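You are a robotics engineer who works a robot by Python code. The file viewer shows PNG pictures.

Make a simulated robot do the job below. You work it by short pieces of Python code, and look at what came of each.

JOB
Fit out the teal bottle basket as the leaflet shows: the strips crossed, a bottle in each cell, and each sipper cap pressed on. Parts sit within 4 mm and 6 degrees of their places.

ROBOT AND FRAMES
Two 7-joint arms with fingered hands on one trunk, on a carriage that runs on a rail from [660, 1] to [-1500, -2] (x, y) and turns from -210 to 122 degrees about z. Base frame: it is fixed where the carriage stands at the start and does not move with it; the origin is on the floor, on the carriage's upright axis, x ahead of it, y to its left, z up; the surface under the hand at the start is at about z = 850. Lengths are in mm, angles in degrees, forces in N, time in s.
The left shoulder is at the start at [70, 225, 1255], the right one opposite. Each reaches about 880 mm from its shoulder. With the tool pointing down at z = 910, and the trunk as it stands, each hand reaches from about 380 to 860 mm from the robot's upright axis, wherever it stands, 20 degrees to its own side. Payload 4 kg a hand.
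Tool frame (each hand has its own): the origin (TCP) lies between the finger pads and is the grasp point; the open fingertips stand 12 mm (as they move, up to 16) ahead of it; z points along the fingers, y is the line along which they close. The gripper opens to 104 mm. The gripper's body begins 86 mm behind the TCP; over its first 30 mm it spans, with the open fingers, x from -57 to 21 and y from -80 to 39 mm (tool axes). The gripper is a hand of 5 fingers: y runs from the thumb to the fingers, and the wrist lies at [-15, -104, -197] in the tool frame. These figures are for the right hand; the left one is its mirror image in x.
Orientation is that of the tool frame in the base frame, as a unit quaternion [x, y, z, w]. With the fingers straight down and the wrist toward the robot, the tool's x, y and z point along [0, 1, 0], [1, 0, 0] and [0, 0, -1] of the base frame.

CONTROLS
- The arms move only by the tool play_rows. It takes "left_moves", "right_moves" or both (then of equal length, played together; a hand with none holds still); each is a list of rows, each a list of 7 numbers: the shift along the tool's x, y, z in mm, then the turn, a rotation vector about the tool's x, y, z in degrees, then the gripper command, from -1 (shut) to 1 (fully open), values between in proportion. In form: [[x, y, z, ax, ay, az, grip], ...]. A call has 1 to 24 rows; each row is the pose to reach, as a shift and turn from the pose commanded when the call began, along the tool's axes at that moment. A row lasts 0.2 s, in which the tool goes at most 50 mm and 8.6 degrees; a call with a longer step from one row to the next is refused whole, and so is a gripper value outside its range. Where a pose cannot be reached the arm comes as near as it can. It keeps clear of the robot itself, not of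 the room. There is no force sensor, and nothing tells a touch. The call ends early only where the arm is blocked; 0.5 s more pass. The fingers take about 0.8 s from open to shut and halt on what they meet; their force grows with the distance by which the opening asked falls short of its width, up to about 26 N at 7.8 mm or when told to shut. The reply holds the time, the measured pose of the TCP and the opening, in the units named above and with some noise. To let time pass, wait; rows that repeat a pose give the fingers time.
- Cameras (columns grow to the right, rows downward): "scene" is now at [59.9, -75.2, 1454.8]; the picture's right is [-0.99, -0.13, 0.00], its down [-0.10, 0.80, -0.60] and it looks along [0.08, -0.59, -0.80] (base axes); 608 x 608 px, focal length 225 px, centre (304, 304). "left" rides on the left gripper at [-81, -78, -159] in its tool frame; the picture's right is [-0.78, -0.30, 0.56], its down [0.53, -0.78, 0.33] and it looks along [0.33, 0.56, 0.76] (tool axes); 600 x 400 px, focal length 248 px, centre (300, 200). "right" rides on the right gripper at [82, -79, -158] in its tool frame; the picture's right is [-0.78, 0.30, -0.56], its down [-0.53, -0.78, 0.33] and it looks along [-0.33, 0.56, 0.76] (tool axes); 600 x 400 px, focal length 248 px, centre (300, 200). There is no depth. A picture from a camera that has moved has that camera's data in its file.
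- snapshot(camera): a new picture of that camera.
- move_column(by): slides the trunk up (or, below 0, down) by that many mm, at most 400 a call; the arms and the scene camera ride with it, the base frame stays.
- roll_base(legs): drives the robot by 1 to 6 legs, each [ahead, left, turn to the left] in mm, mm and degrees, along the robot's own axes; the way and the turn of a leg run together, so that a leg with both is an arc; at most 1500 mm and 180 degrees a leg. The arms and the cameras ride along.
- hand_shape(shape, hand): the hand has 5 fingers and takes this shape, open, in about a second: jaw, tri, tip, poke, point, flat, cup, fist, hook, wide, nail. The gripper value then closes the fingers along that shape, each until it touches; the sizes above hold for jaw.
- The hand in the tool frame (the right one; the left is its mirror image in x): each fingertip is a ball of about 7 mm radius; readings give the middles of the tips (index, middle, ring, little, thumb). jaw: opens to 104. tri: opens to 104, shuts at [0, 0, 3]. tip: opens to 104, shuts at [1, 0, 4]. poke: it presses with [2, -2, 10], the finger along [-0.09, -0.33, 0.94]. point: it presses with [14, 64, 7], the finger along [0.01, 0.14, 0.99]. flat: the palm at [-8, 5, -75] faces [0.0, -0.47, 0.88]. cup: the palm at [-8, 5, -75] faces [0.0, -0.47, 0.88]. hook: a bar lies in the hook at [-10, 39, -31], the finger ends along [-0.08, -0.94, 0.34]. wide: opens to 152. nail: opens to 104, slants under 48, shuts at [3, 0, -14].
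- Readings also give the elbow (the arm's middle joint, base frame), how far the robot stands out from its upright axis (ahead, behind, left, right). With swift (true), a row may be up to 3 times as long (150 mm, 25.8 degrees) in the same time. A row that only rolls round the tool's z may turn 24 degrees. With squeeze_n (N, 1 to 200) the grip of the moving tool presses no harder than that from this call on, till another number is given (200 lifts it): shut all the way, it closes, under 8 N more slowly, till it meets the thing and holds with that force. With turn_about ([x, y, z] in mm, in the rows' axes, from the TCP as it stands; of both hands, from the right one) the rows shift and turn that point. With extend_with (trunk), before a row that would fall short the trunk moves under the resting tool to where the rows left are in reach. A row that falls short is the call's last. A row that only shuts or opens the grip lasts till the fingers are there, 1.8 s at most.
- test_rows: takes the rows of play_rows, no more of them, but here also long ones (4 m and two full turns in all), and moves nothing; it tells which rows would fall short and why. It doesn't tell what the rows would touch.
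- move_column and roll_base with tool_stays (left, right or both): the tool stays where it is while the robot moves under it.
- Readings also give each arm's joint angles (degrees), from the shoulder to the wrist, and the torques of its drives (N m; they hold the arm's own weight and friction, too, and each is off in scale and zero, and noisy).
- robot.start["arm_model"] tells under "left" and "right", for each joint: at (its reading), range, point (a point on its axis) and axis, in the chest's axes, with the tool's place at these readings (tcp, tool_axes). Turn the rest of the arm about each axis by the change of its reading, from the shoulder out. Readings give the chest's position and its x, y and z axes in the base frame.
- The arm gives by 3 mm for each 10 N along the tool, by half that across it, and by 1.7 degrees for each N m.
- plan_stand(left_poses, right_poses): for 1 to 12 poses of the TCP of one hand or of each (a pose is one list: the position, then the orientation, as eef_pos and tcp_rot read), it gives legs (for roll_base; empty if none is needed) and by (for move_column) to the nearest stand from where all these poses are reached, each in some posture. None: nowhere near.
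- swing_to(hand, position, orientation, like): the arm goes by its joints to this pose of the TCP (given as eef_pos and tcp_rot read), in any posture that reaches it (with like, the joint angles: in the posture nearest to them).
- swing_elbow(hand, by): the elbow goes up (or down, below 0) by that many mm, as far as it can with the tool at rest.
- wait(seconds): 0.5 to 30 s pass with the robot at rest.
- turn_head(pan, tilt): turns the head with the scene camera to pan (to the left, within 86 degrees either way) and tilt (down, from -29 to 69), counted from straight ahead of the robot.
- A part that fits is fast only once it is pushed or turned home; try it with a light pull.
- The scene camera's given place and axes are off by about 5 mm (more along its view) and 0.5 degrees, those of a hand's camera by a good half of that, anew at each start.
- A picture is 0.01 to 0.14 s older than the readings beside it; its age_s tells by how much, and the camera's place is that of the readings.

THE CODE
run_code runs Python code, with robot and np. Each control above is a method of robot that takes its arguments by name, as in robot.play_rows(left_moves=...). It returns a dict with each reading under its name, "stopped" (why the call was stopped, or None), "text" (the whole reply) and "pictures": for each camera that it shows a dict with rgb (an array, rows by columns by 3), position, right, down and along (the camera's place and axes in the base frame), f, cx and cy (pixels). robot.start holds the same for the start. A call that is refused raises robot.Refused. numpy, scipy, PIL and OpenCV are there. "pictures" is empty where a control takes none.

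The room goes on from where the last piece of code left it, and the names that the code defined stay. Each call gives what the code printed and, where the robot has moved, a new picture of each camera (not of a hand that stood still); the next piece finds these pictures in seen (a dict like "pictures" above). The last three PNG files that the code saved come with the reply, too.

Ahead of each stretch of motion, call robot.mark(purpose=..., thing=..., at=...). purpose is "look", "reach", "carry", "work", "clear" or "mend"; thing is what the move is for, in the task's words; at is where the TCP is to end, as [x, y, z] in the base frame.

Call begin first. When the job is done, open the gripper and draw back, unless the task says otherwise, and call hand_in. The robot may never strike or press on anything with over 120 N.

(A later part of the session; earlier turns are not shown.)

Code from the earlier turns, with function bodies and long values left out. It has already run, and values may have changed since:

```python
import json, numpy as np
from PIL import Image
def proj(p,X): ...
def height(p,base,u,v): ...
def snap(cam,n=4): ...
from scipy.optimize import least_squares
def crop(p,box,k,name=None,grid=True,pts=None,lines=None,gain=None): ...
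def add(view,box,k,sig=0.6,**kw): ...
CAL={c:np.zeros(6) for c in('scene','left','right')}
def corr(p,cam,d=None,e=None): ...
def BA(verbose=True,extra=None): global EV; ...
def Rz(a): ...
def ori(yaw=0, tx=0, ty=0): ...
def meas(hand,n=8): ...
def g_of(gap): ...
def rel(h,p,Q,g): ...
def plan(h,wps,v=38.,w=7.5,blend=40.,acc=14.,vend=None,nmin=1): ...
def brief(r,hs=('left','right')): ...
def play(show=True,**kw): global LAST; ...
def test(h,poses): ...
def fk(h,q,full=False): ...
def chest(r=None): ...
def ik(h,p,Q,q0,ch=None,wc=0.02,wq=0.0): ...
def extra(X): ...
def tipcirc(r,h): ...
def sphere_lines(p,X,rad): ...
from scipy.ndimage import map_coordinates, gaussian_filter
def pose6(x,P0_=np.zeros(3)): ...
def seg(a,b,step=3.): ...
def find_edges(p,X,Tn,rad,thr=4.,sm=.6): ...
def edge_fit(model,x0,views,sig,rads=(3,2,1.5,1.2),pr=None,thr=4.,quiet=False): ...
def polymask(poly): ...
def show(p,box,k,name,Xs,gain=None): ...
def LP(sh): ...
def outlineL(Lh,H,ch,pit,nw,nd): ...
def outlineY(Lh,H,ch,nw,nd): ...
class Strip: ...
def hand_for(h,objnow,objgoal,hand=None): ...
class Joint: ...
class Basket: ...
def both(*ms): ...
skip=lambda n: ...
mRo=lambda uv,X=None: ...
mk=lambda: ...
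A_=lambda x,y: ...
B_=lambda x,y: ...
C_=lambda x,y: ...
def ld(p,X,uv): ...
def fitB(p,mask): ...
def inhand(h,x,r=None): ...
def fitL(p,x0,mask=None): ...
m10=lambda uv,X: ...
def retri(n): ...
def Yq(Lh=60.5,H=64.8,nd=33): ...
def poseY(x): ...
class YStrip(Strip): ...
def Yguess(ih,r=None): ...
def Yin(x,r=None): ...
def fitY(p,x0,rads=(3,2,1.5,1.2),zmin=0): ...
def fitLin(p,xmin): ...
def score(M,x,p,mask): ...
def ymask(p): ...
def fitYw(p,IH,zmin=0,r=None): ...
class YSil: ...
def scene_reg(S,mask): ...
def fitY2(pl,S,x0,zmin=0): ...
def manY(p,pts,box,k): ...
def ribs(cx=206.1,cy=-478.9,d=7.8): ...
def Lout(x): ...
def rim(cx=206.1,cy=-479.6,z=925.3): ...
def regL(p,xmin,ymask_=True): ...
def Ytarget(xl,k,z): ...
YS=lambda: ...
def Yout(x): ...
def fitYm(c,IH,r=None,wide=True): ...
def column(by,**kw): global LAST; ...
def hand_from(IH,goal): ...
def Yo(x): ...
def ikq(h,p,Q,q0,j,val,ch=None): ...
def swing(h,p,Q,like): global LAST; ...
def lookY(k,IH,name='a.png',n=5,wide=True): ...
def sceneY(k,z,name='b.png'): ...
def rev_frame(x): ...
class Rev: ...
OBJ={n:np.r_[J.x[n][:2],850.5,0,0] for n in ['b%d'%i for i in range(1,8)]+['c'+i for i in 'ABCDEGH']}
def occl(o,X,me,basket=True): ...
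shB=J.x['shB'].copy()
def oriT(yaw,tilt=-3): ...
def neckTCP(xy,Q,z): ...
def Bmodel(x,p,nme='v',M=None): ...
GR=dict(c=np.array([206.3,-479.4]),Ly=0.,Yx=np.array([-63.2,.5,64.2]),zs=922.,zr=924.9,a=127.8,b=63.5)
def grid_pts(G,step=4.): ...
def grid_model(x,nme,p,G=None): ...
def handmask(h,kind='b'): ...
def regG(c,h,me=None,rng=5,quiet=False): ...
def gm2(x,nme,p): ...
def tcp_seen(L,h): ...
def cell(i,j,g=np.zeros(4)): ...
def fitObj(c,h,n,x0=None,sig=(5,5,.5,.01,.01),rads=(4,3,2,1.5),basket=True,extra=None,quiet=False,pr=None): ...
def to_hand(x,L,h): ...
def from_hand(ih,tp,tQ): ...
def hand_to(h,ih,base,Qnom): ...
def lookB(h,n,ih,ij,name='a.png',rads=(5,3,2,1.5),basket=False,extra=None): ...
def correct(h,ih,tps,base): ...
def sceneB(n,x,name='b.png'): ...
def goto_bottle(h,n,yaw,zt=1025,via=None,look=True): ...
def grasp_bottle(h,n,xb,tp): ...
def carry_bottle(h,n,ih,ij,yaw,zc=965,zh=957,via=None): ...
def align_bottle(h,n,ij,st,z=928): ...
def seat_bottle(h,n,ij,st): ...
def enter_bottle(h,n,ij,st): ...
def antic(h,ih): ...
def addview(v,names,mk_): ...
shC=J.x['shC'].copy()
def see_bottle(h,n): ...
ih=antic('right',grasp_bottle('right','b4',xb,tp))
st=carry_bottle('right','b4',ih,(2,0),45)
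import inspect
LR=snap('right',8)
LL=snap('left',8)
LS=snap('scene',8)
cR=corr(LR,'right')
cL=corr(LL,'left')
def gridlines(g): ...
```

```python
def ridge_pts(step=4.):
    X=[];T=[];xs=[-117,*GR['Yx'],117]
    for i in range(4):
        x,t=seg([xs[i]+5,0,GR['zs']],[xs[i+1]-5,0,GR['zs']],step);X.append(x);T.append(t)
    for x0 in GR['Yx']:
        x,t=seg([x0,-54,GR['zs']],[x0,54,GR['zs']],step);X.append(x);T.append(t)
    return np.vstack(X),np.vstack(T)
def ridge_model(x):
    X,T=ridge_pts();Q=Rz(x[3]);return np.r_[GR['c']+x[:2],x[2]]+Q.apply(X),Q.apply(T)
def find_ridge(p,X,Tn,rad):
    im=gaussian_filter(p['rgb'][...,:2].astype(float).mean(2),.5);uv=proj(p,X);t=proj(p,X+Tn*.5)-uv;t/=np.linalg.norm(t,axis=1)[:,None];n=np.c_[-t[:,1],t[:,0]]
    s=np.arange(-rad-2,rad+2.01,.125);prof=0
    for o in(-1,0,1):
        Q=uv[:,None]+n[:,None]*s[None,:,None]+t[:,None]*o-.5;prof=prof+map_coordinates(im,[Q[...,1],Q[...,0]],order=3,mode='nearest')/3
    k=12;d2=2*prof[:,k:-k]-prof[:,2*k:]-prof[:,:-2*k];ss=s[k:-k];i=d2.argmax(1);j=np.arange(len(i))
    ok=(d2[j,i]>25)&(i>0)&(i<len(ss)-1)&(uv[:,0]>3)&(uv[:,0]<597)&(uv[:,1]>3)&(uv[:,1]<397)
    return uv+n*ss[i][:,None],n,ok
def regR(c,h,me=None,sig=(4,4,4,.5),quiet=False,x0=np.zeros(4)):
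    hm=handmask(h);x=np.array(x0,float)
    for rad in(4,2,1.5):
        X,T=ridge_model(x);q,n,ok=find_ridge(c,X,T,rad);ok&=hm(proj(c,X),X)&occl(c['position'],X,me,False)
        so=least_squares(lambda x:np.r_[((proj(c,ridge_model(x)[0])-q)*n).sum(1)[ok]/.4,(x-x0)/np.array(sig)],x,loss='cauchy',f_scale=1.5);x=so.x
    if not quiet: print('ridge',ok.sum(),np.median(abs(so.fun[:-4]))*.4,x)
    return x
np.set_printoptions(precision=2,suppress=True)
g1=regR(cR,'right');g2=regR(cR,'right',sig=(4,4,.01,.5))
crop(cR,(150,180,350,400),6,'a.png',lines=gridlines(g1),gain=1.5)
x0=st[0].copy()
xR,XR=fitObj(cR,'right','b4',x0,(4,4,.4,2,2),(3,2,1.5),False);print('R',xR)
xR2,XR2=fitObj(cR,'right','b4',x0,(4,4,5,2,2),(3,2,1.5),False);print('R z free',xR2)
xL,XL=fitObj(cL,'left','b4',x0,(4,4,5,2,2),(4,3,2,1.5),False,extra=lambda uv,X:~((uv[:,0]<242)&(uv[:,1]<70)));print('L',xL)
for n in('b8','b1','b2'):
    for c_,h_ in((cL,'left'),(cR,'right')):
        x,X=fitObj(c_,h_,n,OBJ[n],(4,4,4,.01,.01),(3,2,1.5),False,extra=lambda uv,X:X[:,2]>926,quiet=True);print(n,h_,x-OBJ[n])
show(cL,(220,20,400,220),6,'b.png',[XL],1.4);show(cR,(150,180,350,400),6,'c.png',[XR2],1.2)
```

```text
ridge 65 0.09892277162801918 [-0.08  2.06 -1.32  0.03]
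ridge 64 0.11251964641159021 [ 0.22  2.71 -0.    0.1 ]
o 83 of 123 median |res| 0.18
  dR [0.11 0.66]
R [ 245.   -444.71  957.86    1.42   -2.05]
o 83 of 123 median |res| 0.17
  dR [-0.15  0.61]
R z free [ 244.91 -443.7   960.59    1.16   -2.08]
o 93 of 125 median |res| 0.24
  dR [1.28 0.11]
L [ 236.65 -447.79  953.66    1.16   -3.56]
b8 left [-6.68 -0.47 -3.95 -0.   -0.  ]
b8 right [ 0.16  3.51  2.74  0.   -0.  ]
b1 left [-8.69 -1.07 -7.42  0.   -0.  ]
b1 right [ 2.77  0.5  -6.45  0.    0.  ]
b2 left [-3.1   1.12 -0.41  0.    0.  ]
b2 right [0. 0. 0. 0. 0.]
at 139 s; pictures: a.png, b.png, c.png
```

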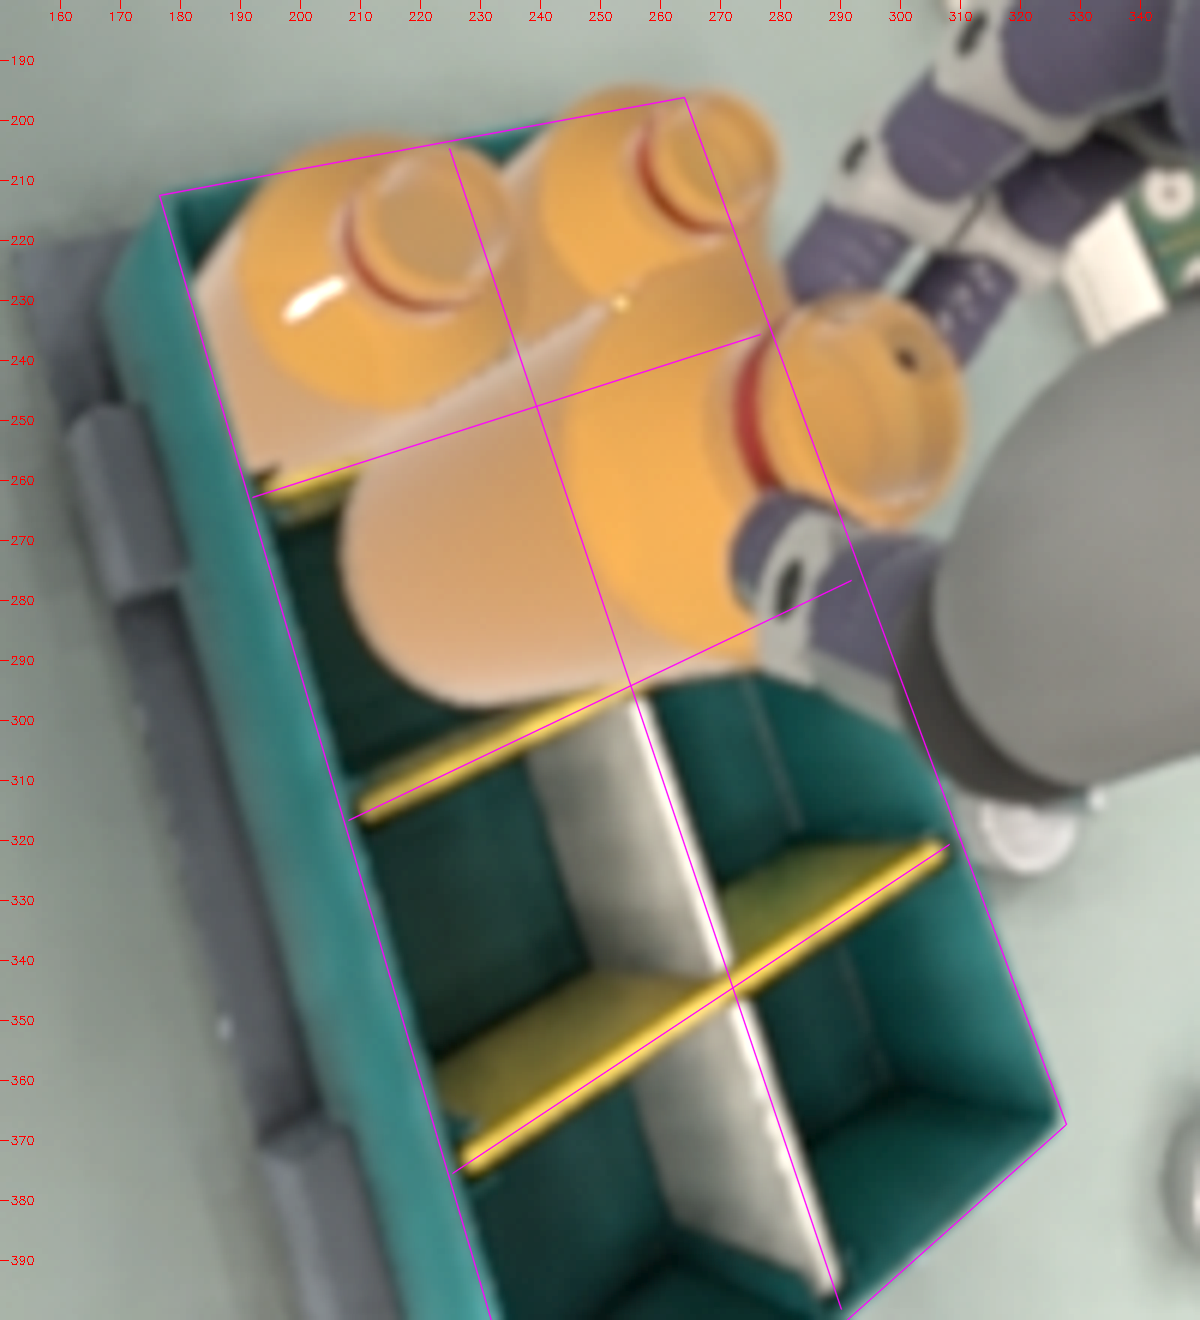

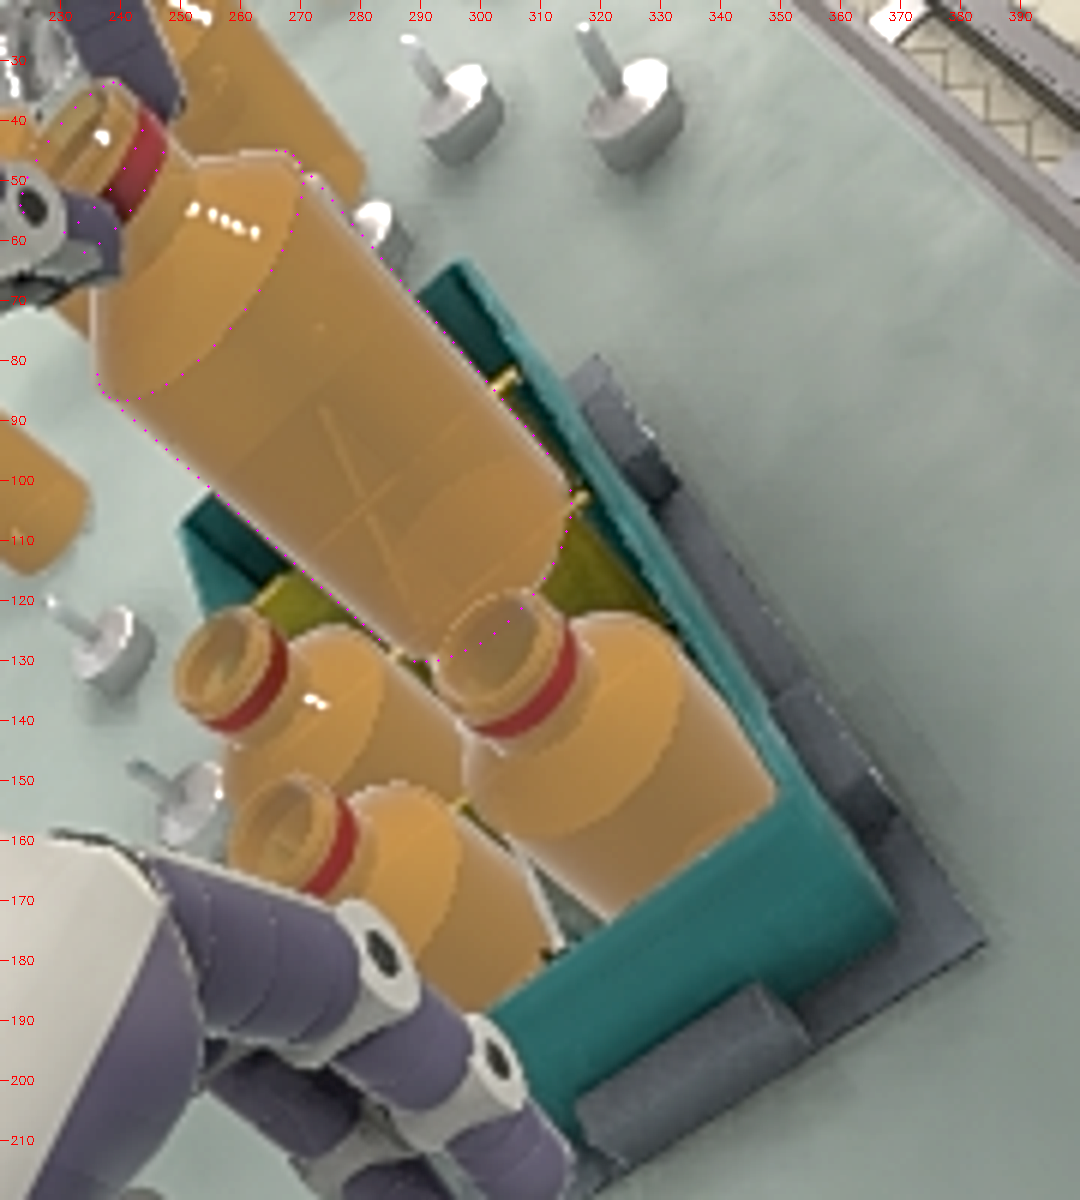

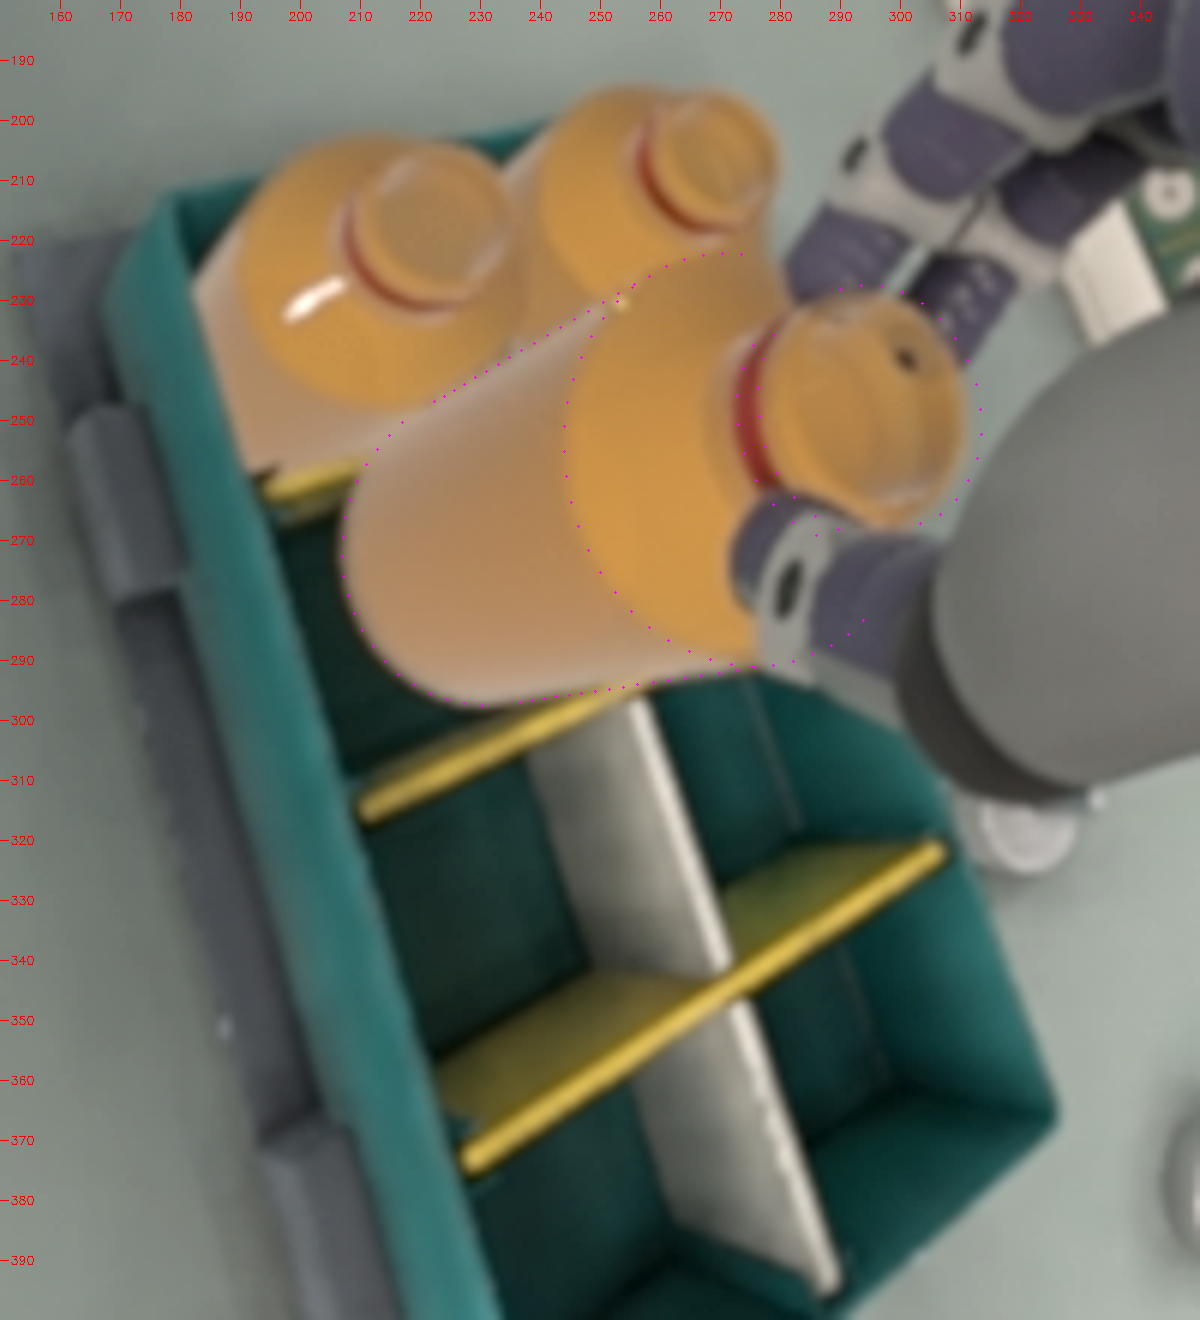

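```python
def shifted(c,g):
    q={k:v for k,v in c.items()};Q=Rz(-g[3]);o=np.r_[GR['c'],0]
    q['position']=o+Q.apply(np.array(c['position'])-np.r_[g[:3]]-o)
    for k in('right','down','along'): q[k]=Q.apply(c[k])
    return q
print(cL['position'],cR['position'])
# left camera offset from seated bottles
Ms={n:Rev('b',2.) for n in('b8','b1','b2')}
def mdl(x,nme,p):
    o=[Ms[n](np.r_[OBJ[n][:3]+x[:3],0,0,shB],nme,p) for n in Ms];global IDS;IDS=np.concatenate([[n]*len(a[0]) for n,a in zip(Ms,o)])
    return np.vstack([a[0] for a in o]),np.vstack([a[1] for a in o])
def mk(uv,X):
    ok=handmask('left')(uv,X)&(X[:,2]>927)
    for n in Ms: ok[IDS==n]&=occl(cL['position'],X[IDS==n],n,False)
    return ok
gl=edge_fit(mdl,[-2,0,0],{'l':(cL,mk,1)},[4,4,4],rads=(3,2,1.5));print(gl)
cL2=shifted(cL,np.r_[gl,0]);cR2=shifted(cR,g1)
M=Rev('b',2.)
def mdl2(x,nme,p): return M(np.r_[x[:5],shB],nme,p)
mR=lambda uv,X:handmask('right')(uv,X)&~((uv[:,0]>312))
mL=lambda uv,X:~((uv[:,0]<242)&(uv[:,1]<70))&occl(cL2['position'],X,'b4',False)
x2=edge_fit(mdl2,[244,-448,957,1.2,-2.5],{'r':(cR2,mR,1),'l':(cL2,mL,1)},[5,5,5,3,3],rads=(3,2,1.5));print(x2,x2[:2]-cell(2,0))
show(cL2,(220,20,400,220),6,'b.png',[mdl2(x2,'l',cL2)[0],mdl(np.zeros(3),'l',cL2)[0]],1.4);show(cR2,(170,180,330,320),7,'c.png',[mdl2(x2,'r',cR2)[0],mdl(np.zeros(3),'r',cR2)[0]],1.2)
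x3=edge_fit(mdl2,x2,{'r':(cR2,mR,1)},[5,5,5,3,3],rads=(2,1.5));print('right only',x3)
x4=edge_fit(mdl2,x2,{'l':(cL2,mL,1)},[5,5,5,3,3],rads=(2,1.5));print('left only',x4)
```

```text
[ 545.75 -388.99 1189.5 ] [ 236.93 -334.72 1237.57]
l 103 of 283 median |res| 0.24
[-0.62  1.89  1.14]
r 82 of 121 median |res| 0.26
l 90 of 124 median |res| 0.32
[ 245.27 -447.41  957.63    1.36   -2.02] [6.07 0.04]
r 82 of 121 median |res| 0.19
right only [ 245.15 -446.95  958.08    1.46   -1.95]
l 87 of 124 median |res| 0.27
left only [ 247.14 -447.86  959.87    0.62   -1.07]
at 139 s; pictures: b.png, c.png
```

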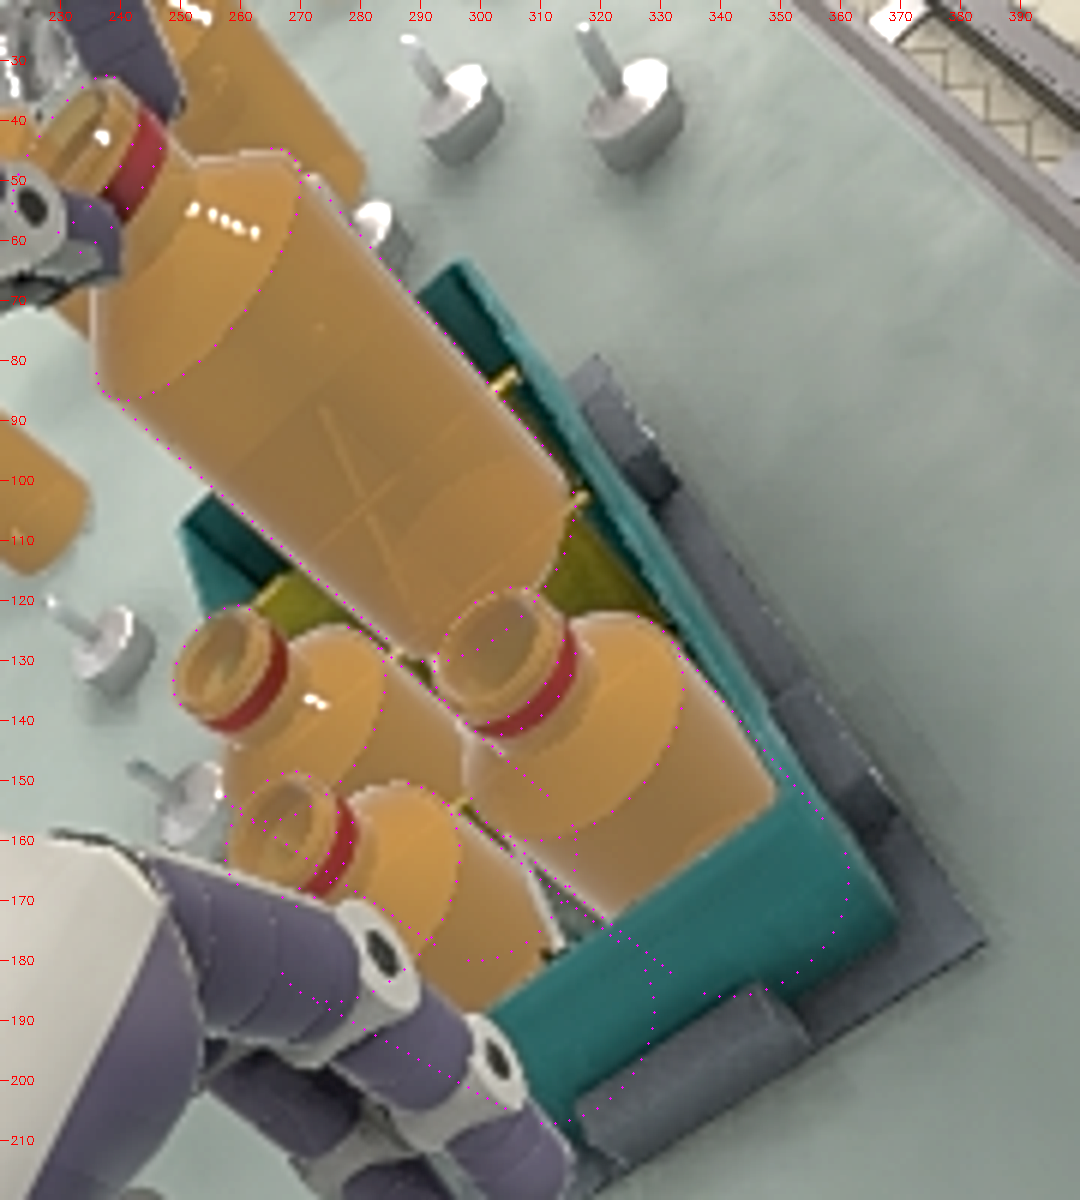

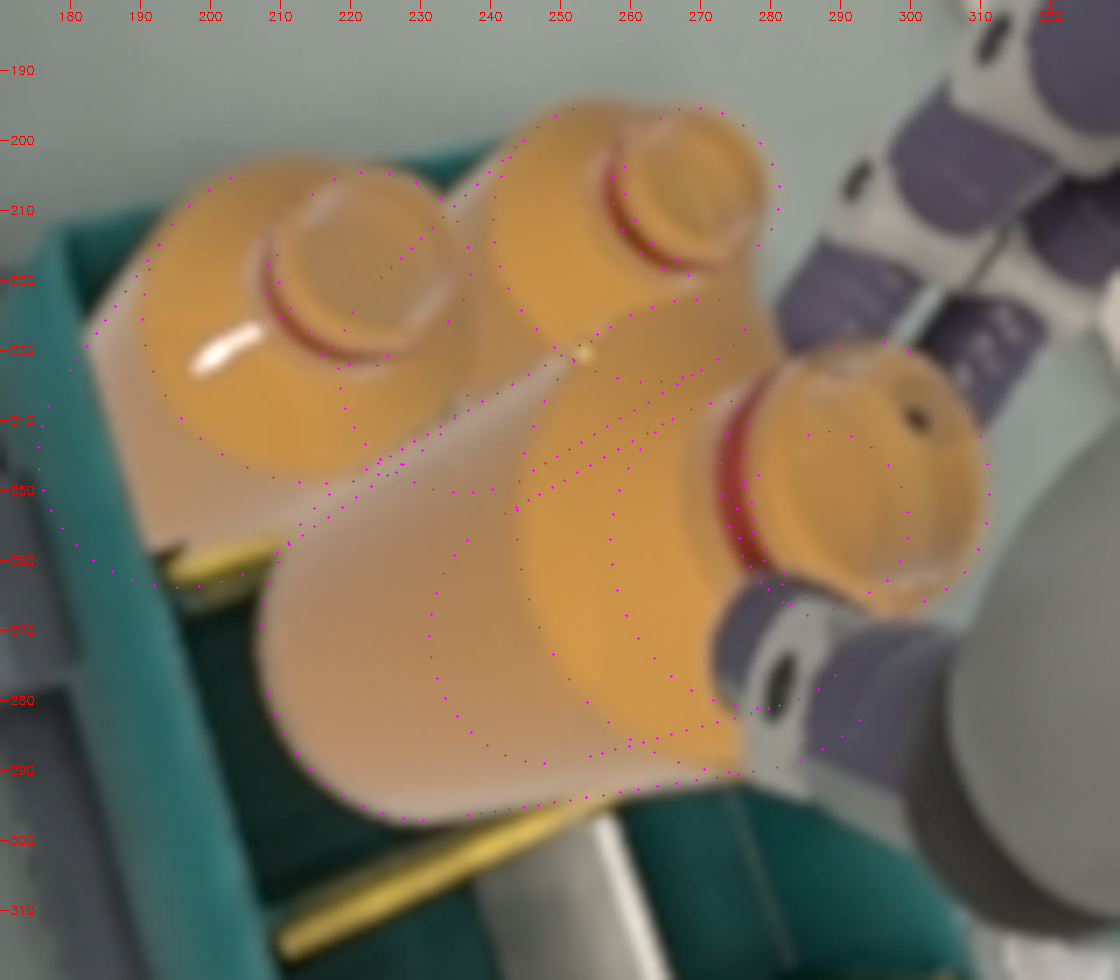

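```python
regG_edge=regG
def regG(c,h,me=None,rng=5,quiet=False):
    return regR(c,h,me,sig=(4,4,1.5,.5),quiet=quiet) if h=='right' else regG_edge(c,h,me,rng,quiet)
st=lookB('right','b4',st[2],(2,0),rads=(2,1.5,1.2))
robot.mark(purpose="carry",thing="bottle",at=[239,-446.7,979])
st=align_bottle('right','b4',(2,0),st)
```

```text
o 83 of 123 median |res| 0.19
  dR [0.21 0.68]
ridge 64 0.06282083889441366 [-0.03  2.15 -1.11  0.03]
bottle [ 244.94 -444.81  957.87    1.41   -2.03] grid [-0.03  2.15 -1.11  0.03] 
base off [5.8 0.5] z 959.0 in hand [  1.6   -3.84 122.77] [-0.02  0.04 -1.  ] cam-cmd [1.52 0.77 0.73]
4 rows
t 140.6 stopped: None
right [237.8, -443.0, 1049.4] err [0.2 1.1 0.4] rot err [-0.2 -0.3 -0.2] gap 22.2 
  q [33.5, 6.5, -58.3, 109.2, 19.1, -82.1, 22.0] tq [9.22, -4.34, 5.85, 5.85, -0.32, 1.09, 0.08] 
  tips [[8.4, 16.8, 2.7], [-8.9, 17.5, 4.2], [-0.5, -19.2, 3.1]] elbow [-116.8, -263.0, 1106.1] chest [132.7, -0.8, 1383.5]
["right joints allow a turn about the tool's z of: [50.0, -200.0]"]
o 84 of 123 median |res| 0.24
  dR [0.17 0.57]
ridge 48 0.11070319081915336 [-1.    1.71 -1.91  0.01]
bottle [ 239.19 -445.37  927.07    0.23   -0.68] grid [-1.    1.71 -1.91  0.01] 
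base off [1.  0.4] z 929.0 in hand [  2.32  -3.56 122.73] [-0.03  0.04 -1.  ] cam-cmd [0.35 0.39 0.88]
at 141 s; pictures: scene, right, a.png, b.png
```

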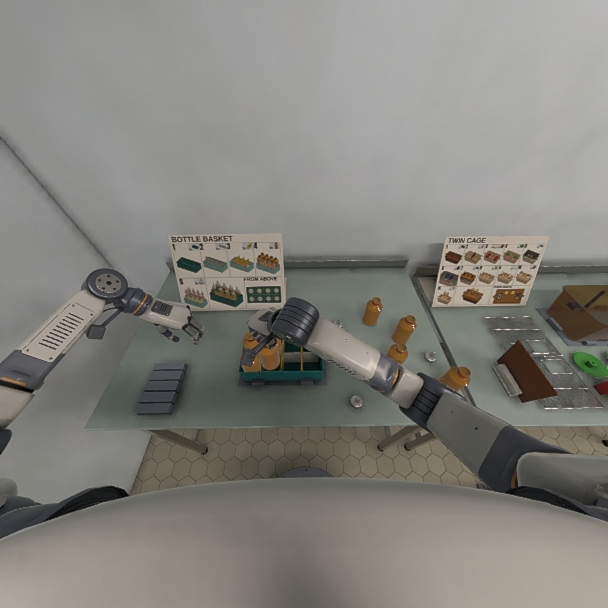

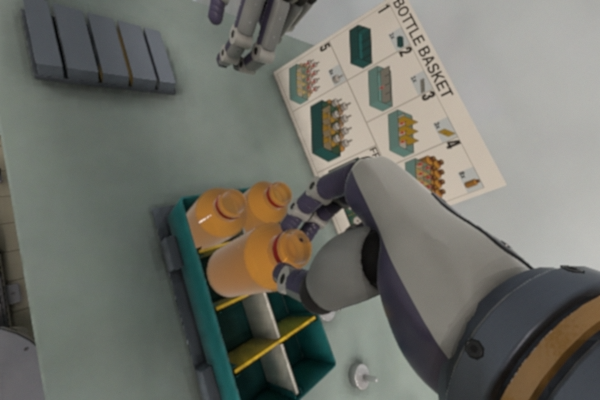

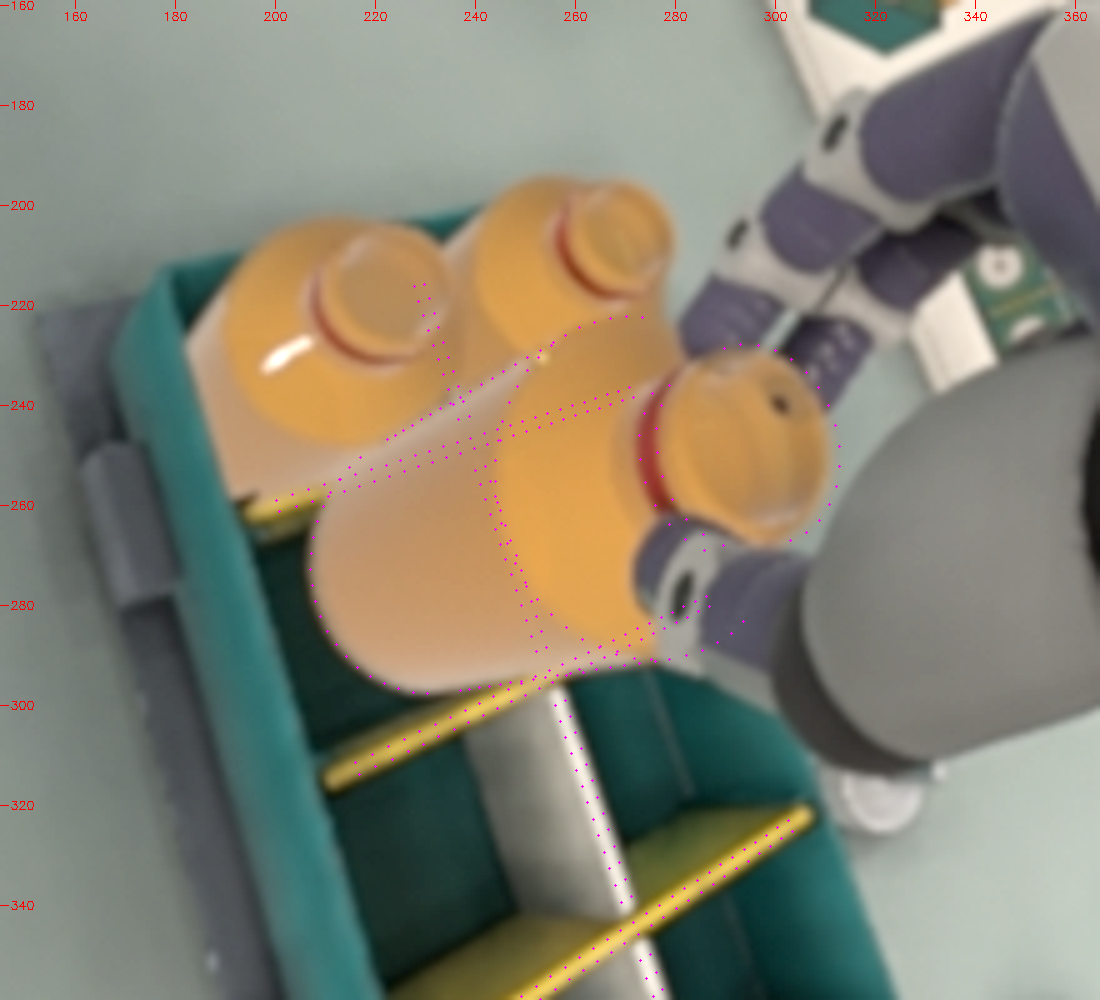

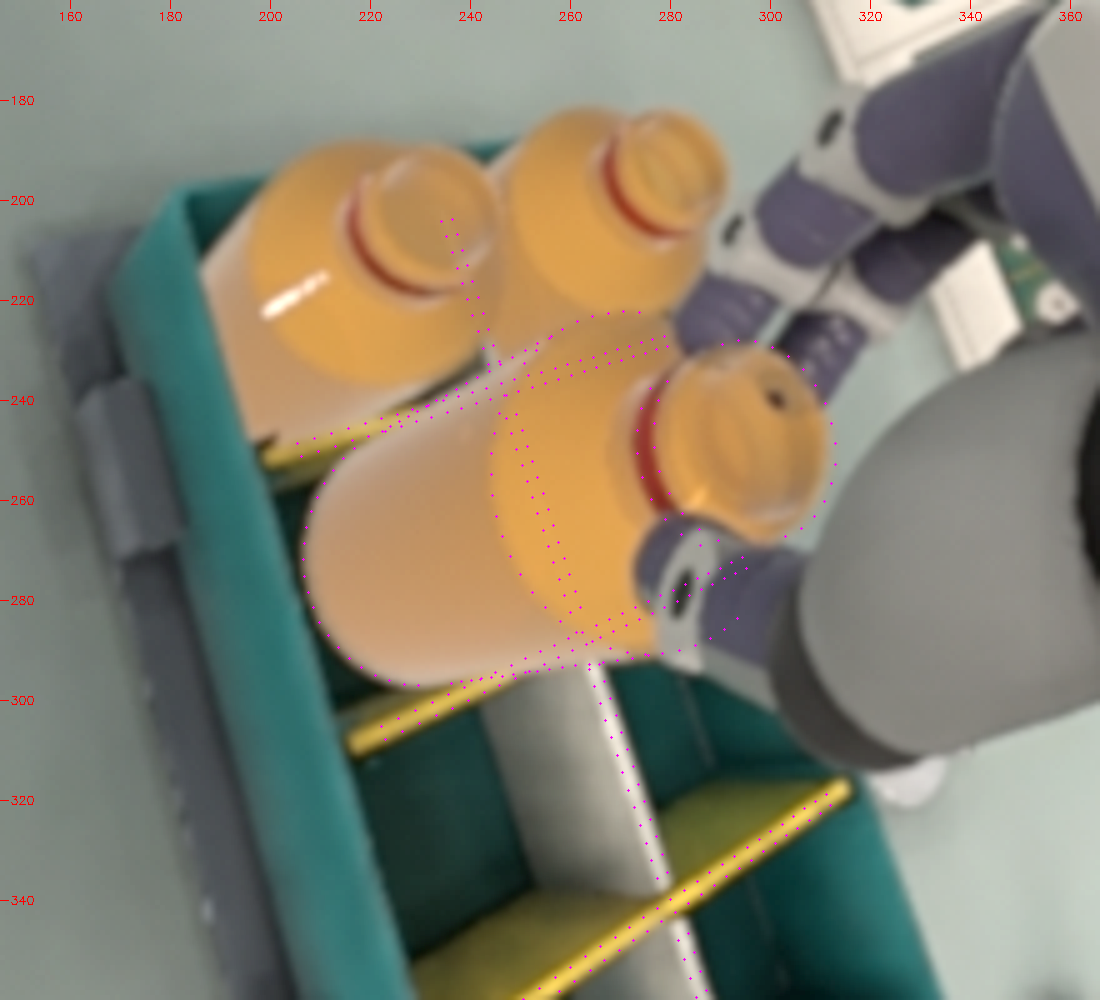

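```python
st,ok=enter_bottle('right','b4',(2,0),st)
if ok: seat_bottle('right','b4',(2,0),st)
```

```text
4 rows
t 141.8 stopped: None
right [238.4, -443.5, 1034.7] err [0.3 0.5 0.7] rot err [ 0.1 -0.2  0. ] gap 22.2 
  q [32.7, 6.7, -59.2, 107.5, 18.0, -80.4, 21.7] tq [9.68, -4.55, 6.35, 5.35, -0.26, 0.85, 0.06] 
  tips [[8.4, 16.8, 2.7], [-8.9, 17.5, 4.2], [-0.5, -19.2, 3.1]] elbow [-119.0, -258.9, 1104.5] chest [132.8, -0.8, 1383.5]
["right joints allow a turn about the tool's z of: [40.0, -190.0]"]
o 58 of 123 median |res| 0.21
  dR [0.04 0.42]
ridge 49 0.1224471036546057 [-0.08  1.18 -0.89  0.07]
bottle [ 238.47 -446.19  911.74    0.08    0.16] grid [-0.08  1.18 -0.89  0.07] 
base off [-0.6  0. ] z 912.6 in hand [  2.21  -3.66 122.72] [-0.03  0.04 -1.  ] cam-cmd [ 1.03 -0.41  0.52]
entered True 0.6992807456019818
6 rows
t 143.3 stopped: None
right [237.6, -444.9, 979.8] err [-0.8 -0.9  2.4] rot err [-0.  -0.2 -0.1] gap 22.0 
  q [28.9, 7.9, -61.2, 102.1, 14.9, -71.8, 20.9] tq [8.3, -3.63, 4.51, 4.59, -0.21, 0.83, 0.03] 
  tips [[8.8, 17.2, 4.9], [-8.9, 17.5, 4.2], [-0.5, -19.2, 3.1]] elbow [-126.9, -235.1, 1089.3] chest [132.7, -0.5, 1383.6]
["right joints allow a turn about the tool's z of: [40.0, -150.0]"]
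ridge 47 0.11997927536568079 [-0.17  0.91 -1.46  0.15]
o 40 of 123 median |res| 0.22
  dR [-0.11  0.13]
stands off [-0.2  -1.16]
at 145 s; pictures: scene, right, a.png, c.png
```

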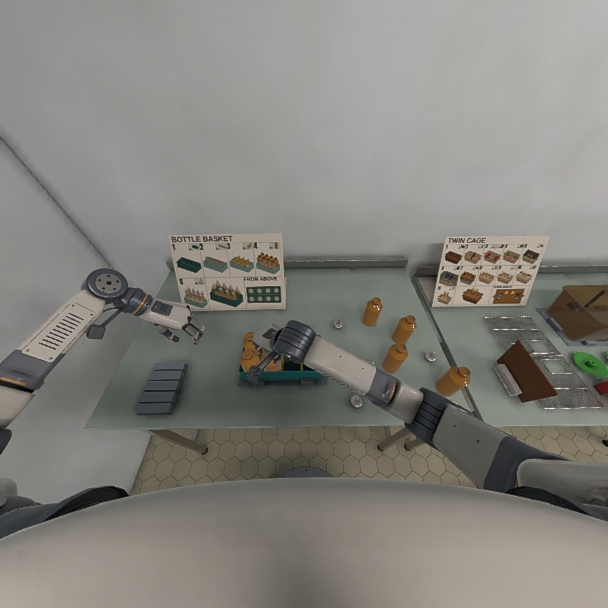

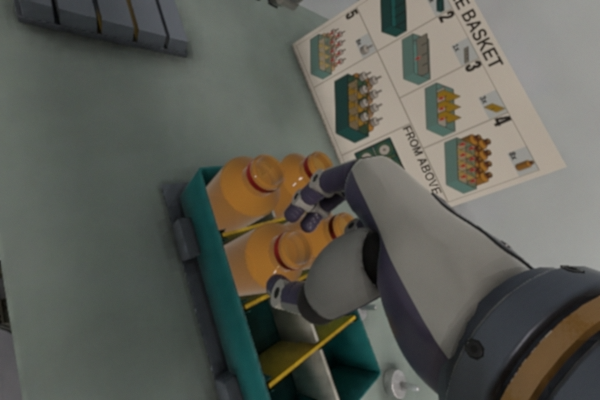

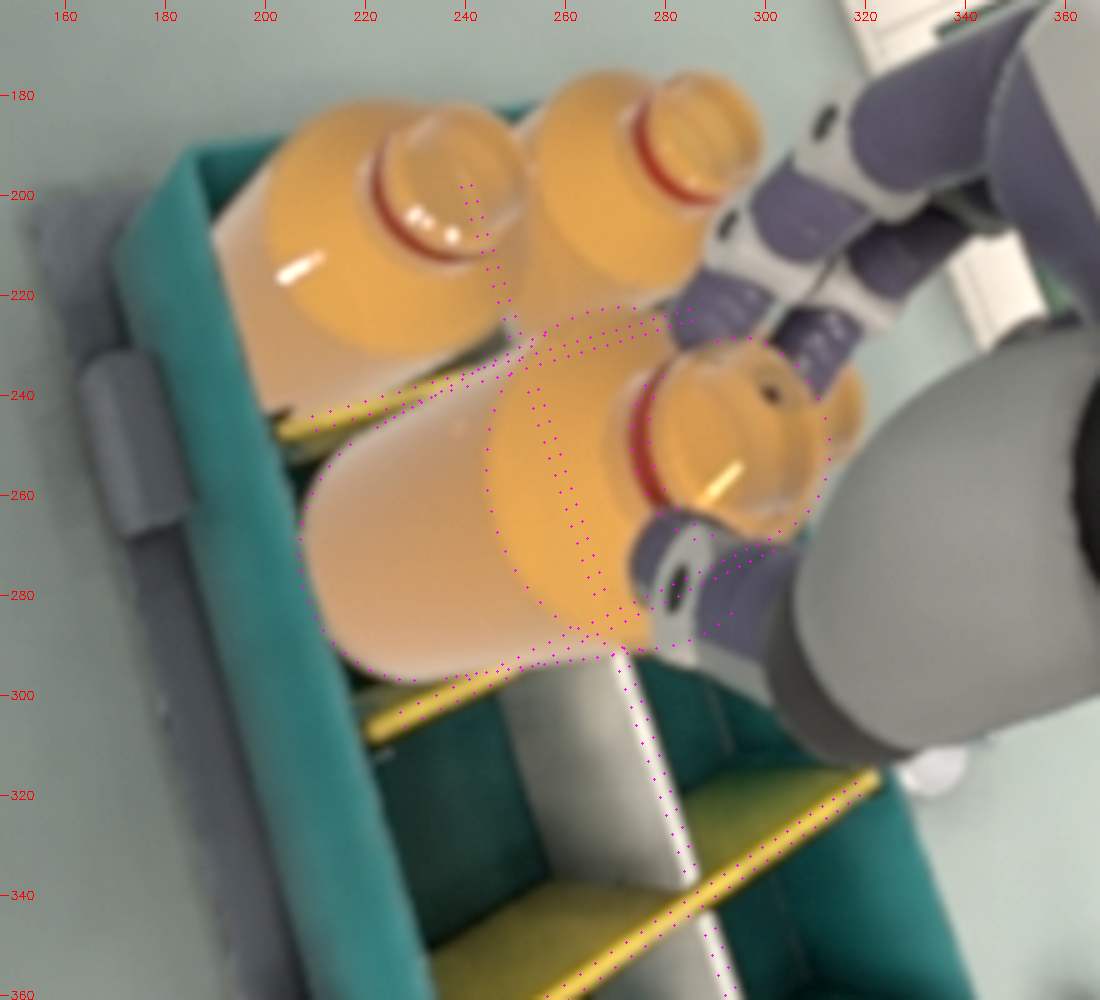

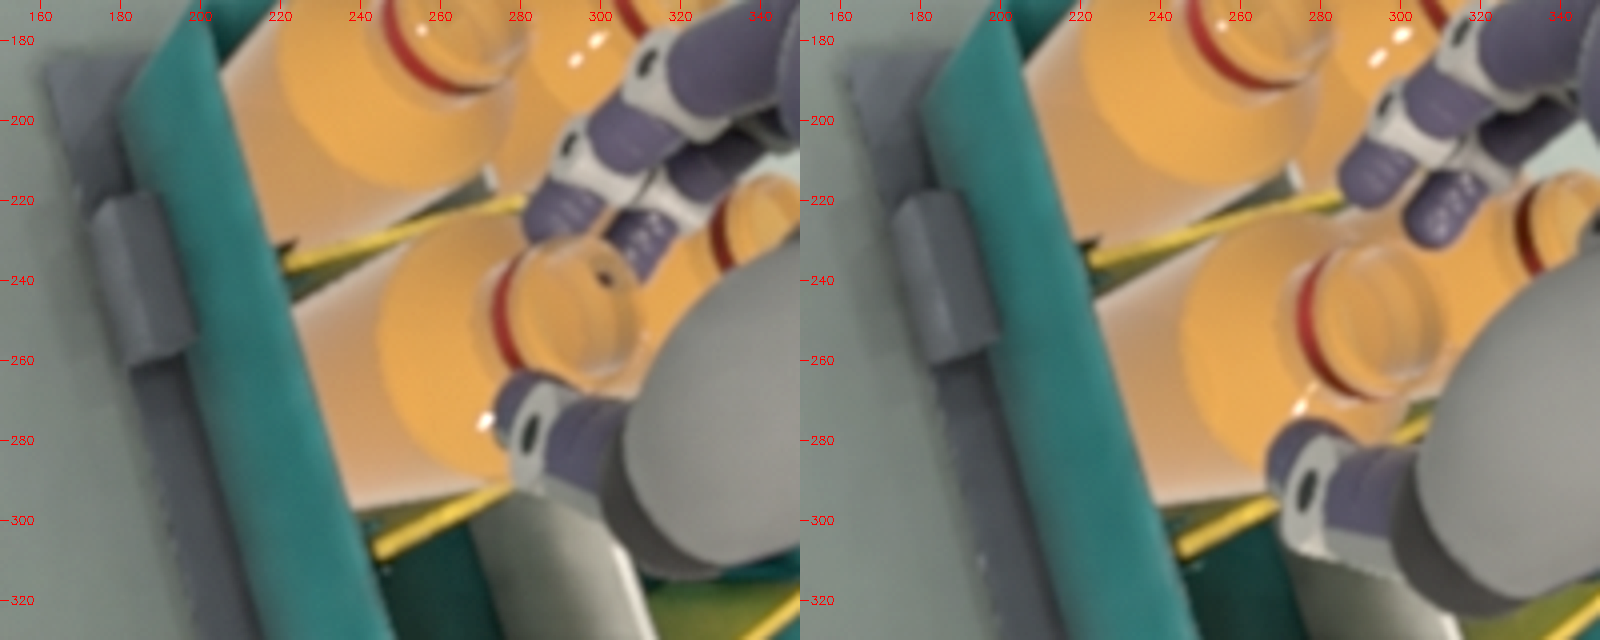

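```python
print(ih,st[2],{k:v.round(1) for k,v in OBJ.items()})
xb,tp=goto_bottle('right','b6',20)
```

```text
(array([ -3.02,  -5.17, 122.75]), array([ 0.02,  0.05, -1.  ])) (array([  2.21,  -3.66, 122.72]), array([-0.03,  0.04, -1.  ])) {'b1': array([ 302.9, -511. ,  856. ,    0. ,    0. ]), 'b2': array([ 239.2, -511.8,  856. ,    0. ,    0. ]), 'b3': array([-126.9, -652.5,  850.5,    0. ,    0. ]), 'b4': array([ 238.9, -448.5,  856. ,    0. ,    0. ]), 'b5': array([-223.2, -569.5,  850.5,    0. ,    0. ]), 'b6': array([-160.9, -463.1,  850.5,    0. ,    0. ]), 'b7': array([-315.5, -384.1,  850.5,    0. ,    0. ]), 'cA': array([ 122.1, -607.6,  850.5,    0. ,    0. ]), 'cB': array([   1.6, -628.5,  850.5,    0. ,    0. ]), 'cC': array([  -4. , -476.2,  850.5,    0. ,    0. ]), 'cD': array([ -90. , -451.9,  850.5,    0. ,    0. ]), 'cE': array([-115.9, -391.7,  850.5,    0. ,    0. ]), 'cG': array([-304.2, -486.1,  850.5,    0. ,    0. ]), 'cH': array([-222.2, -334.2,  850.5,    0. ,    0. ]), 'b8': array([ 302.4, -447.5,  856. ,    0. ,    0. ]), 'cF': array([ -23.3, -341.2,  850.5,    0. ,    0. ])}
15 rows
t 148.1 stopped: None
right [-161.2, -463.0, 997.1] err [-0.1 -0.6  1.2] rot err [-0.   0.1  0.1] gap 43.2 
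  q [4.3, 61.5, -25.9, 118.5, 41.5, -49.2, 21.7] tq [5.98, 10.83, 9.75, 3.77, -0.09, 1.1, 0.09] 
  tips [[8.6, 27.8, 3.6], [-8.1, 28.4, 4.0], [0.0, -28.8, 3.6]] elbow [-390.4, -91.4, 1214.1] chest [132.8, -0.6, 1383.3]
["right joints allow a turn about the tool's z of: [120.0, -200.0]"]
o 93 of 109 median |res| 0.24
  dR [0.12 0.21]
[-1.05 -1.35 -0.   -0.    0.  ]
at 148 s; pictures: scene, right, a.png
```

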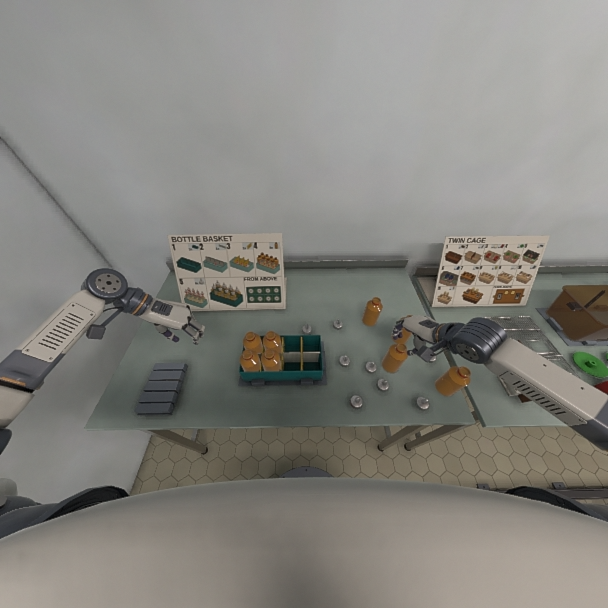

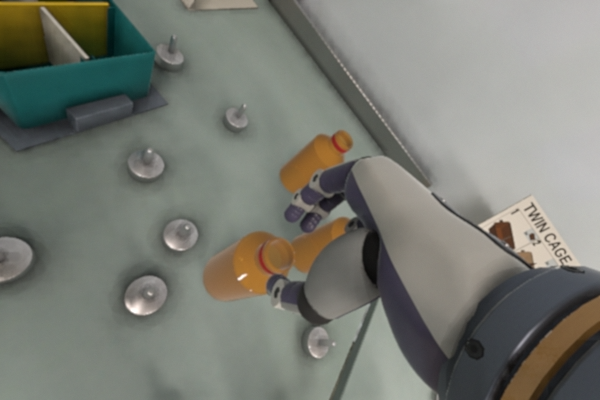

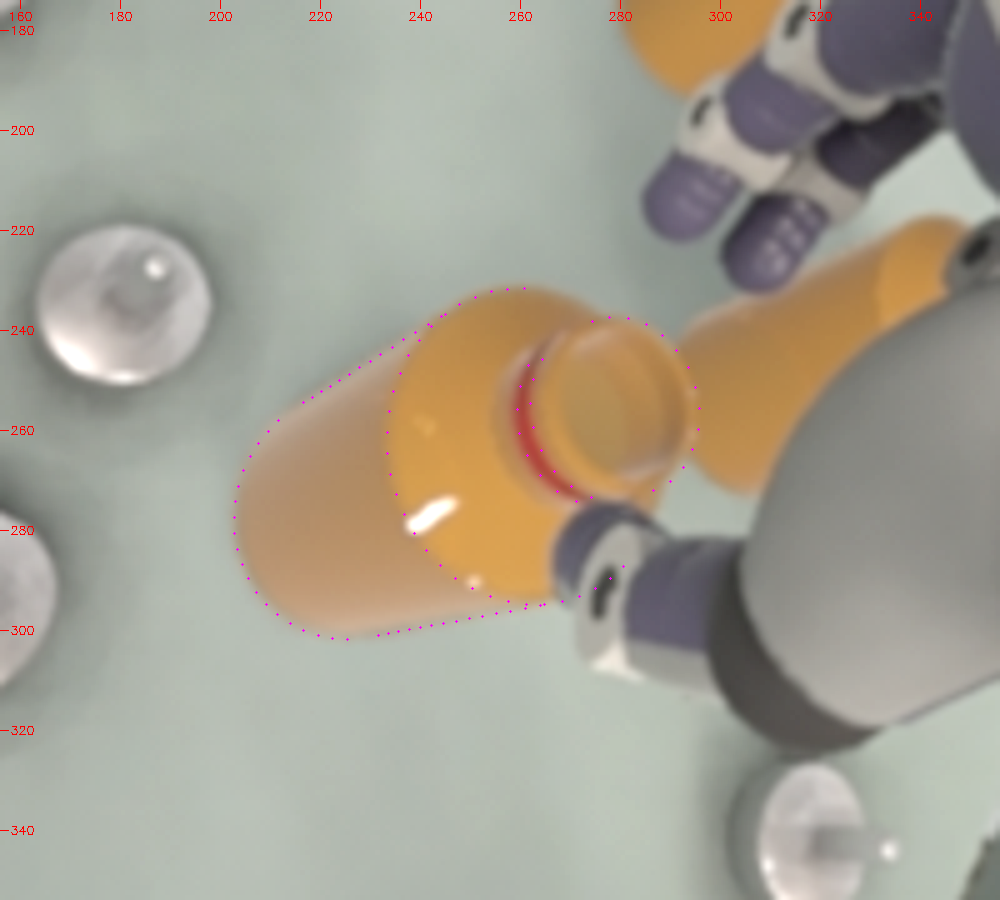

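```python
def antic(h,ih):
    a=ih[1]+[-.022,0.003 if h=='left' else -.005,0];return ih[0]+[2.4,.5 if h=='left' else 1.5,0],a/np.linalg.norm(a)
ih=grasp_bottle('right','b6',xb,tp)
st=carry_bottle('right','b6',antic('right',ih),(1,0),45)
```

```text
1 rows
t 150.3 stopped: None
right [-162.4, -465.4, 973.0] err [ 0.7 -1.8  1.1] rot err [-0.   0.1  0.1] gap 25.6 
  q [3.6, 59.6, -27.2, 115.5, 39.8, -46.7, 20.4] tq [5.83, 10.75, 8.58, 3.81, -0.21, 0.88, 0.08] 
  tips [[9.1, 16.9, 3.6], [-9.4, 17.6, 3.5], [0.4, -23.5, 2.6]] elbow [-385.3, -90.4, 1206.6] chest [132.9, -0.7, 1383.3]
["right joints allow a turn about the tool's z of: [120.0, -200.0]"]
o 82 of 121 median |res| 0.14
  dR [ 0.04 -2.18]
[-160.45 -463.12  850.46   -0.75   -0.37] (array([  0.76,  -7.09, 122.09]), array([-0.  ,  0.04, -1.  ]))
15 rows
t 153.8 stopped: None
right [176.7, -450.3, 1081.7] err [ 0.4 -1.6  2.5] rot err [-0.1 -0.1 -0.1] gap 20.3 
  q [38.0, 16.5, -55.8, 117.3, 28.7, -84.3, 23.2] tq [9.38, -1.43, 7.73, 4.65, -0.26, 1.14, 0.17] 
  tips [[8.0, 15.9, 4.5], [-8.9, 15.2, 4.3], [-0.5, -20.4, 3.5]] elbow [-177.5, -274.7, 1129.8] chest [132.4, -0.7, 1383.3]
["right joints allow a turn about the tool's z of: [60.0, -210.0]"]
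o 82 of 121 median |res| 0.2
  dR [0.07 0.99]
ridge 34 0.09855989382167898 [-0.08  1.67 -0.03 -0.01]
bottle [ 174.69 -447.69  958.23    0.36    0.76] grid [-0.08  1.67 -0.03 -0.01] 
base off [-0.6 -1.9] z 958.3 in hand [  2.68  -7.54 122.01] [-0.02  0.05 -1.  ] cam-cmd [ 0.62 -0.75  1.23]
at 154 s; pictures: scene, right, a.png
```

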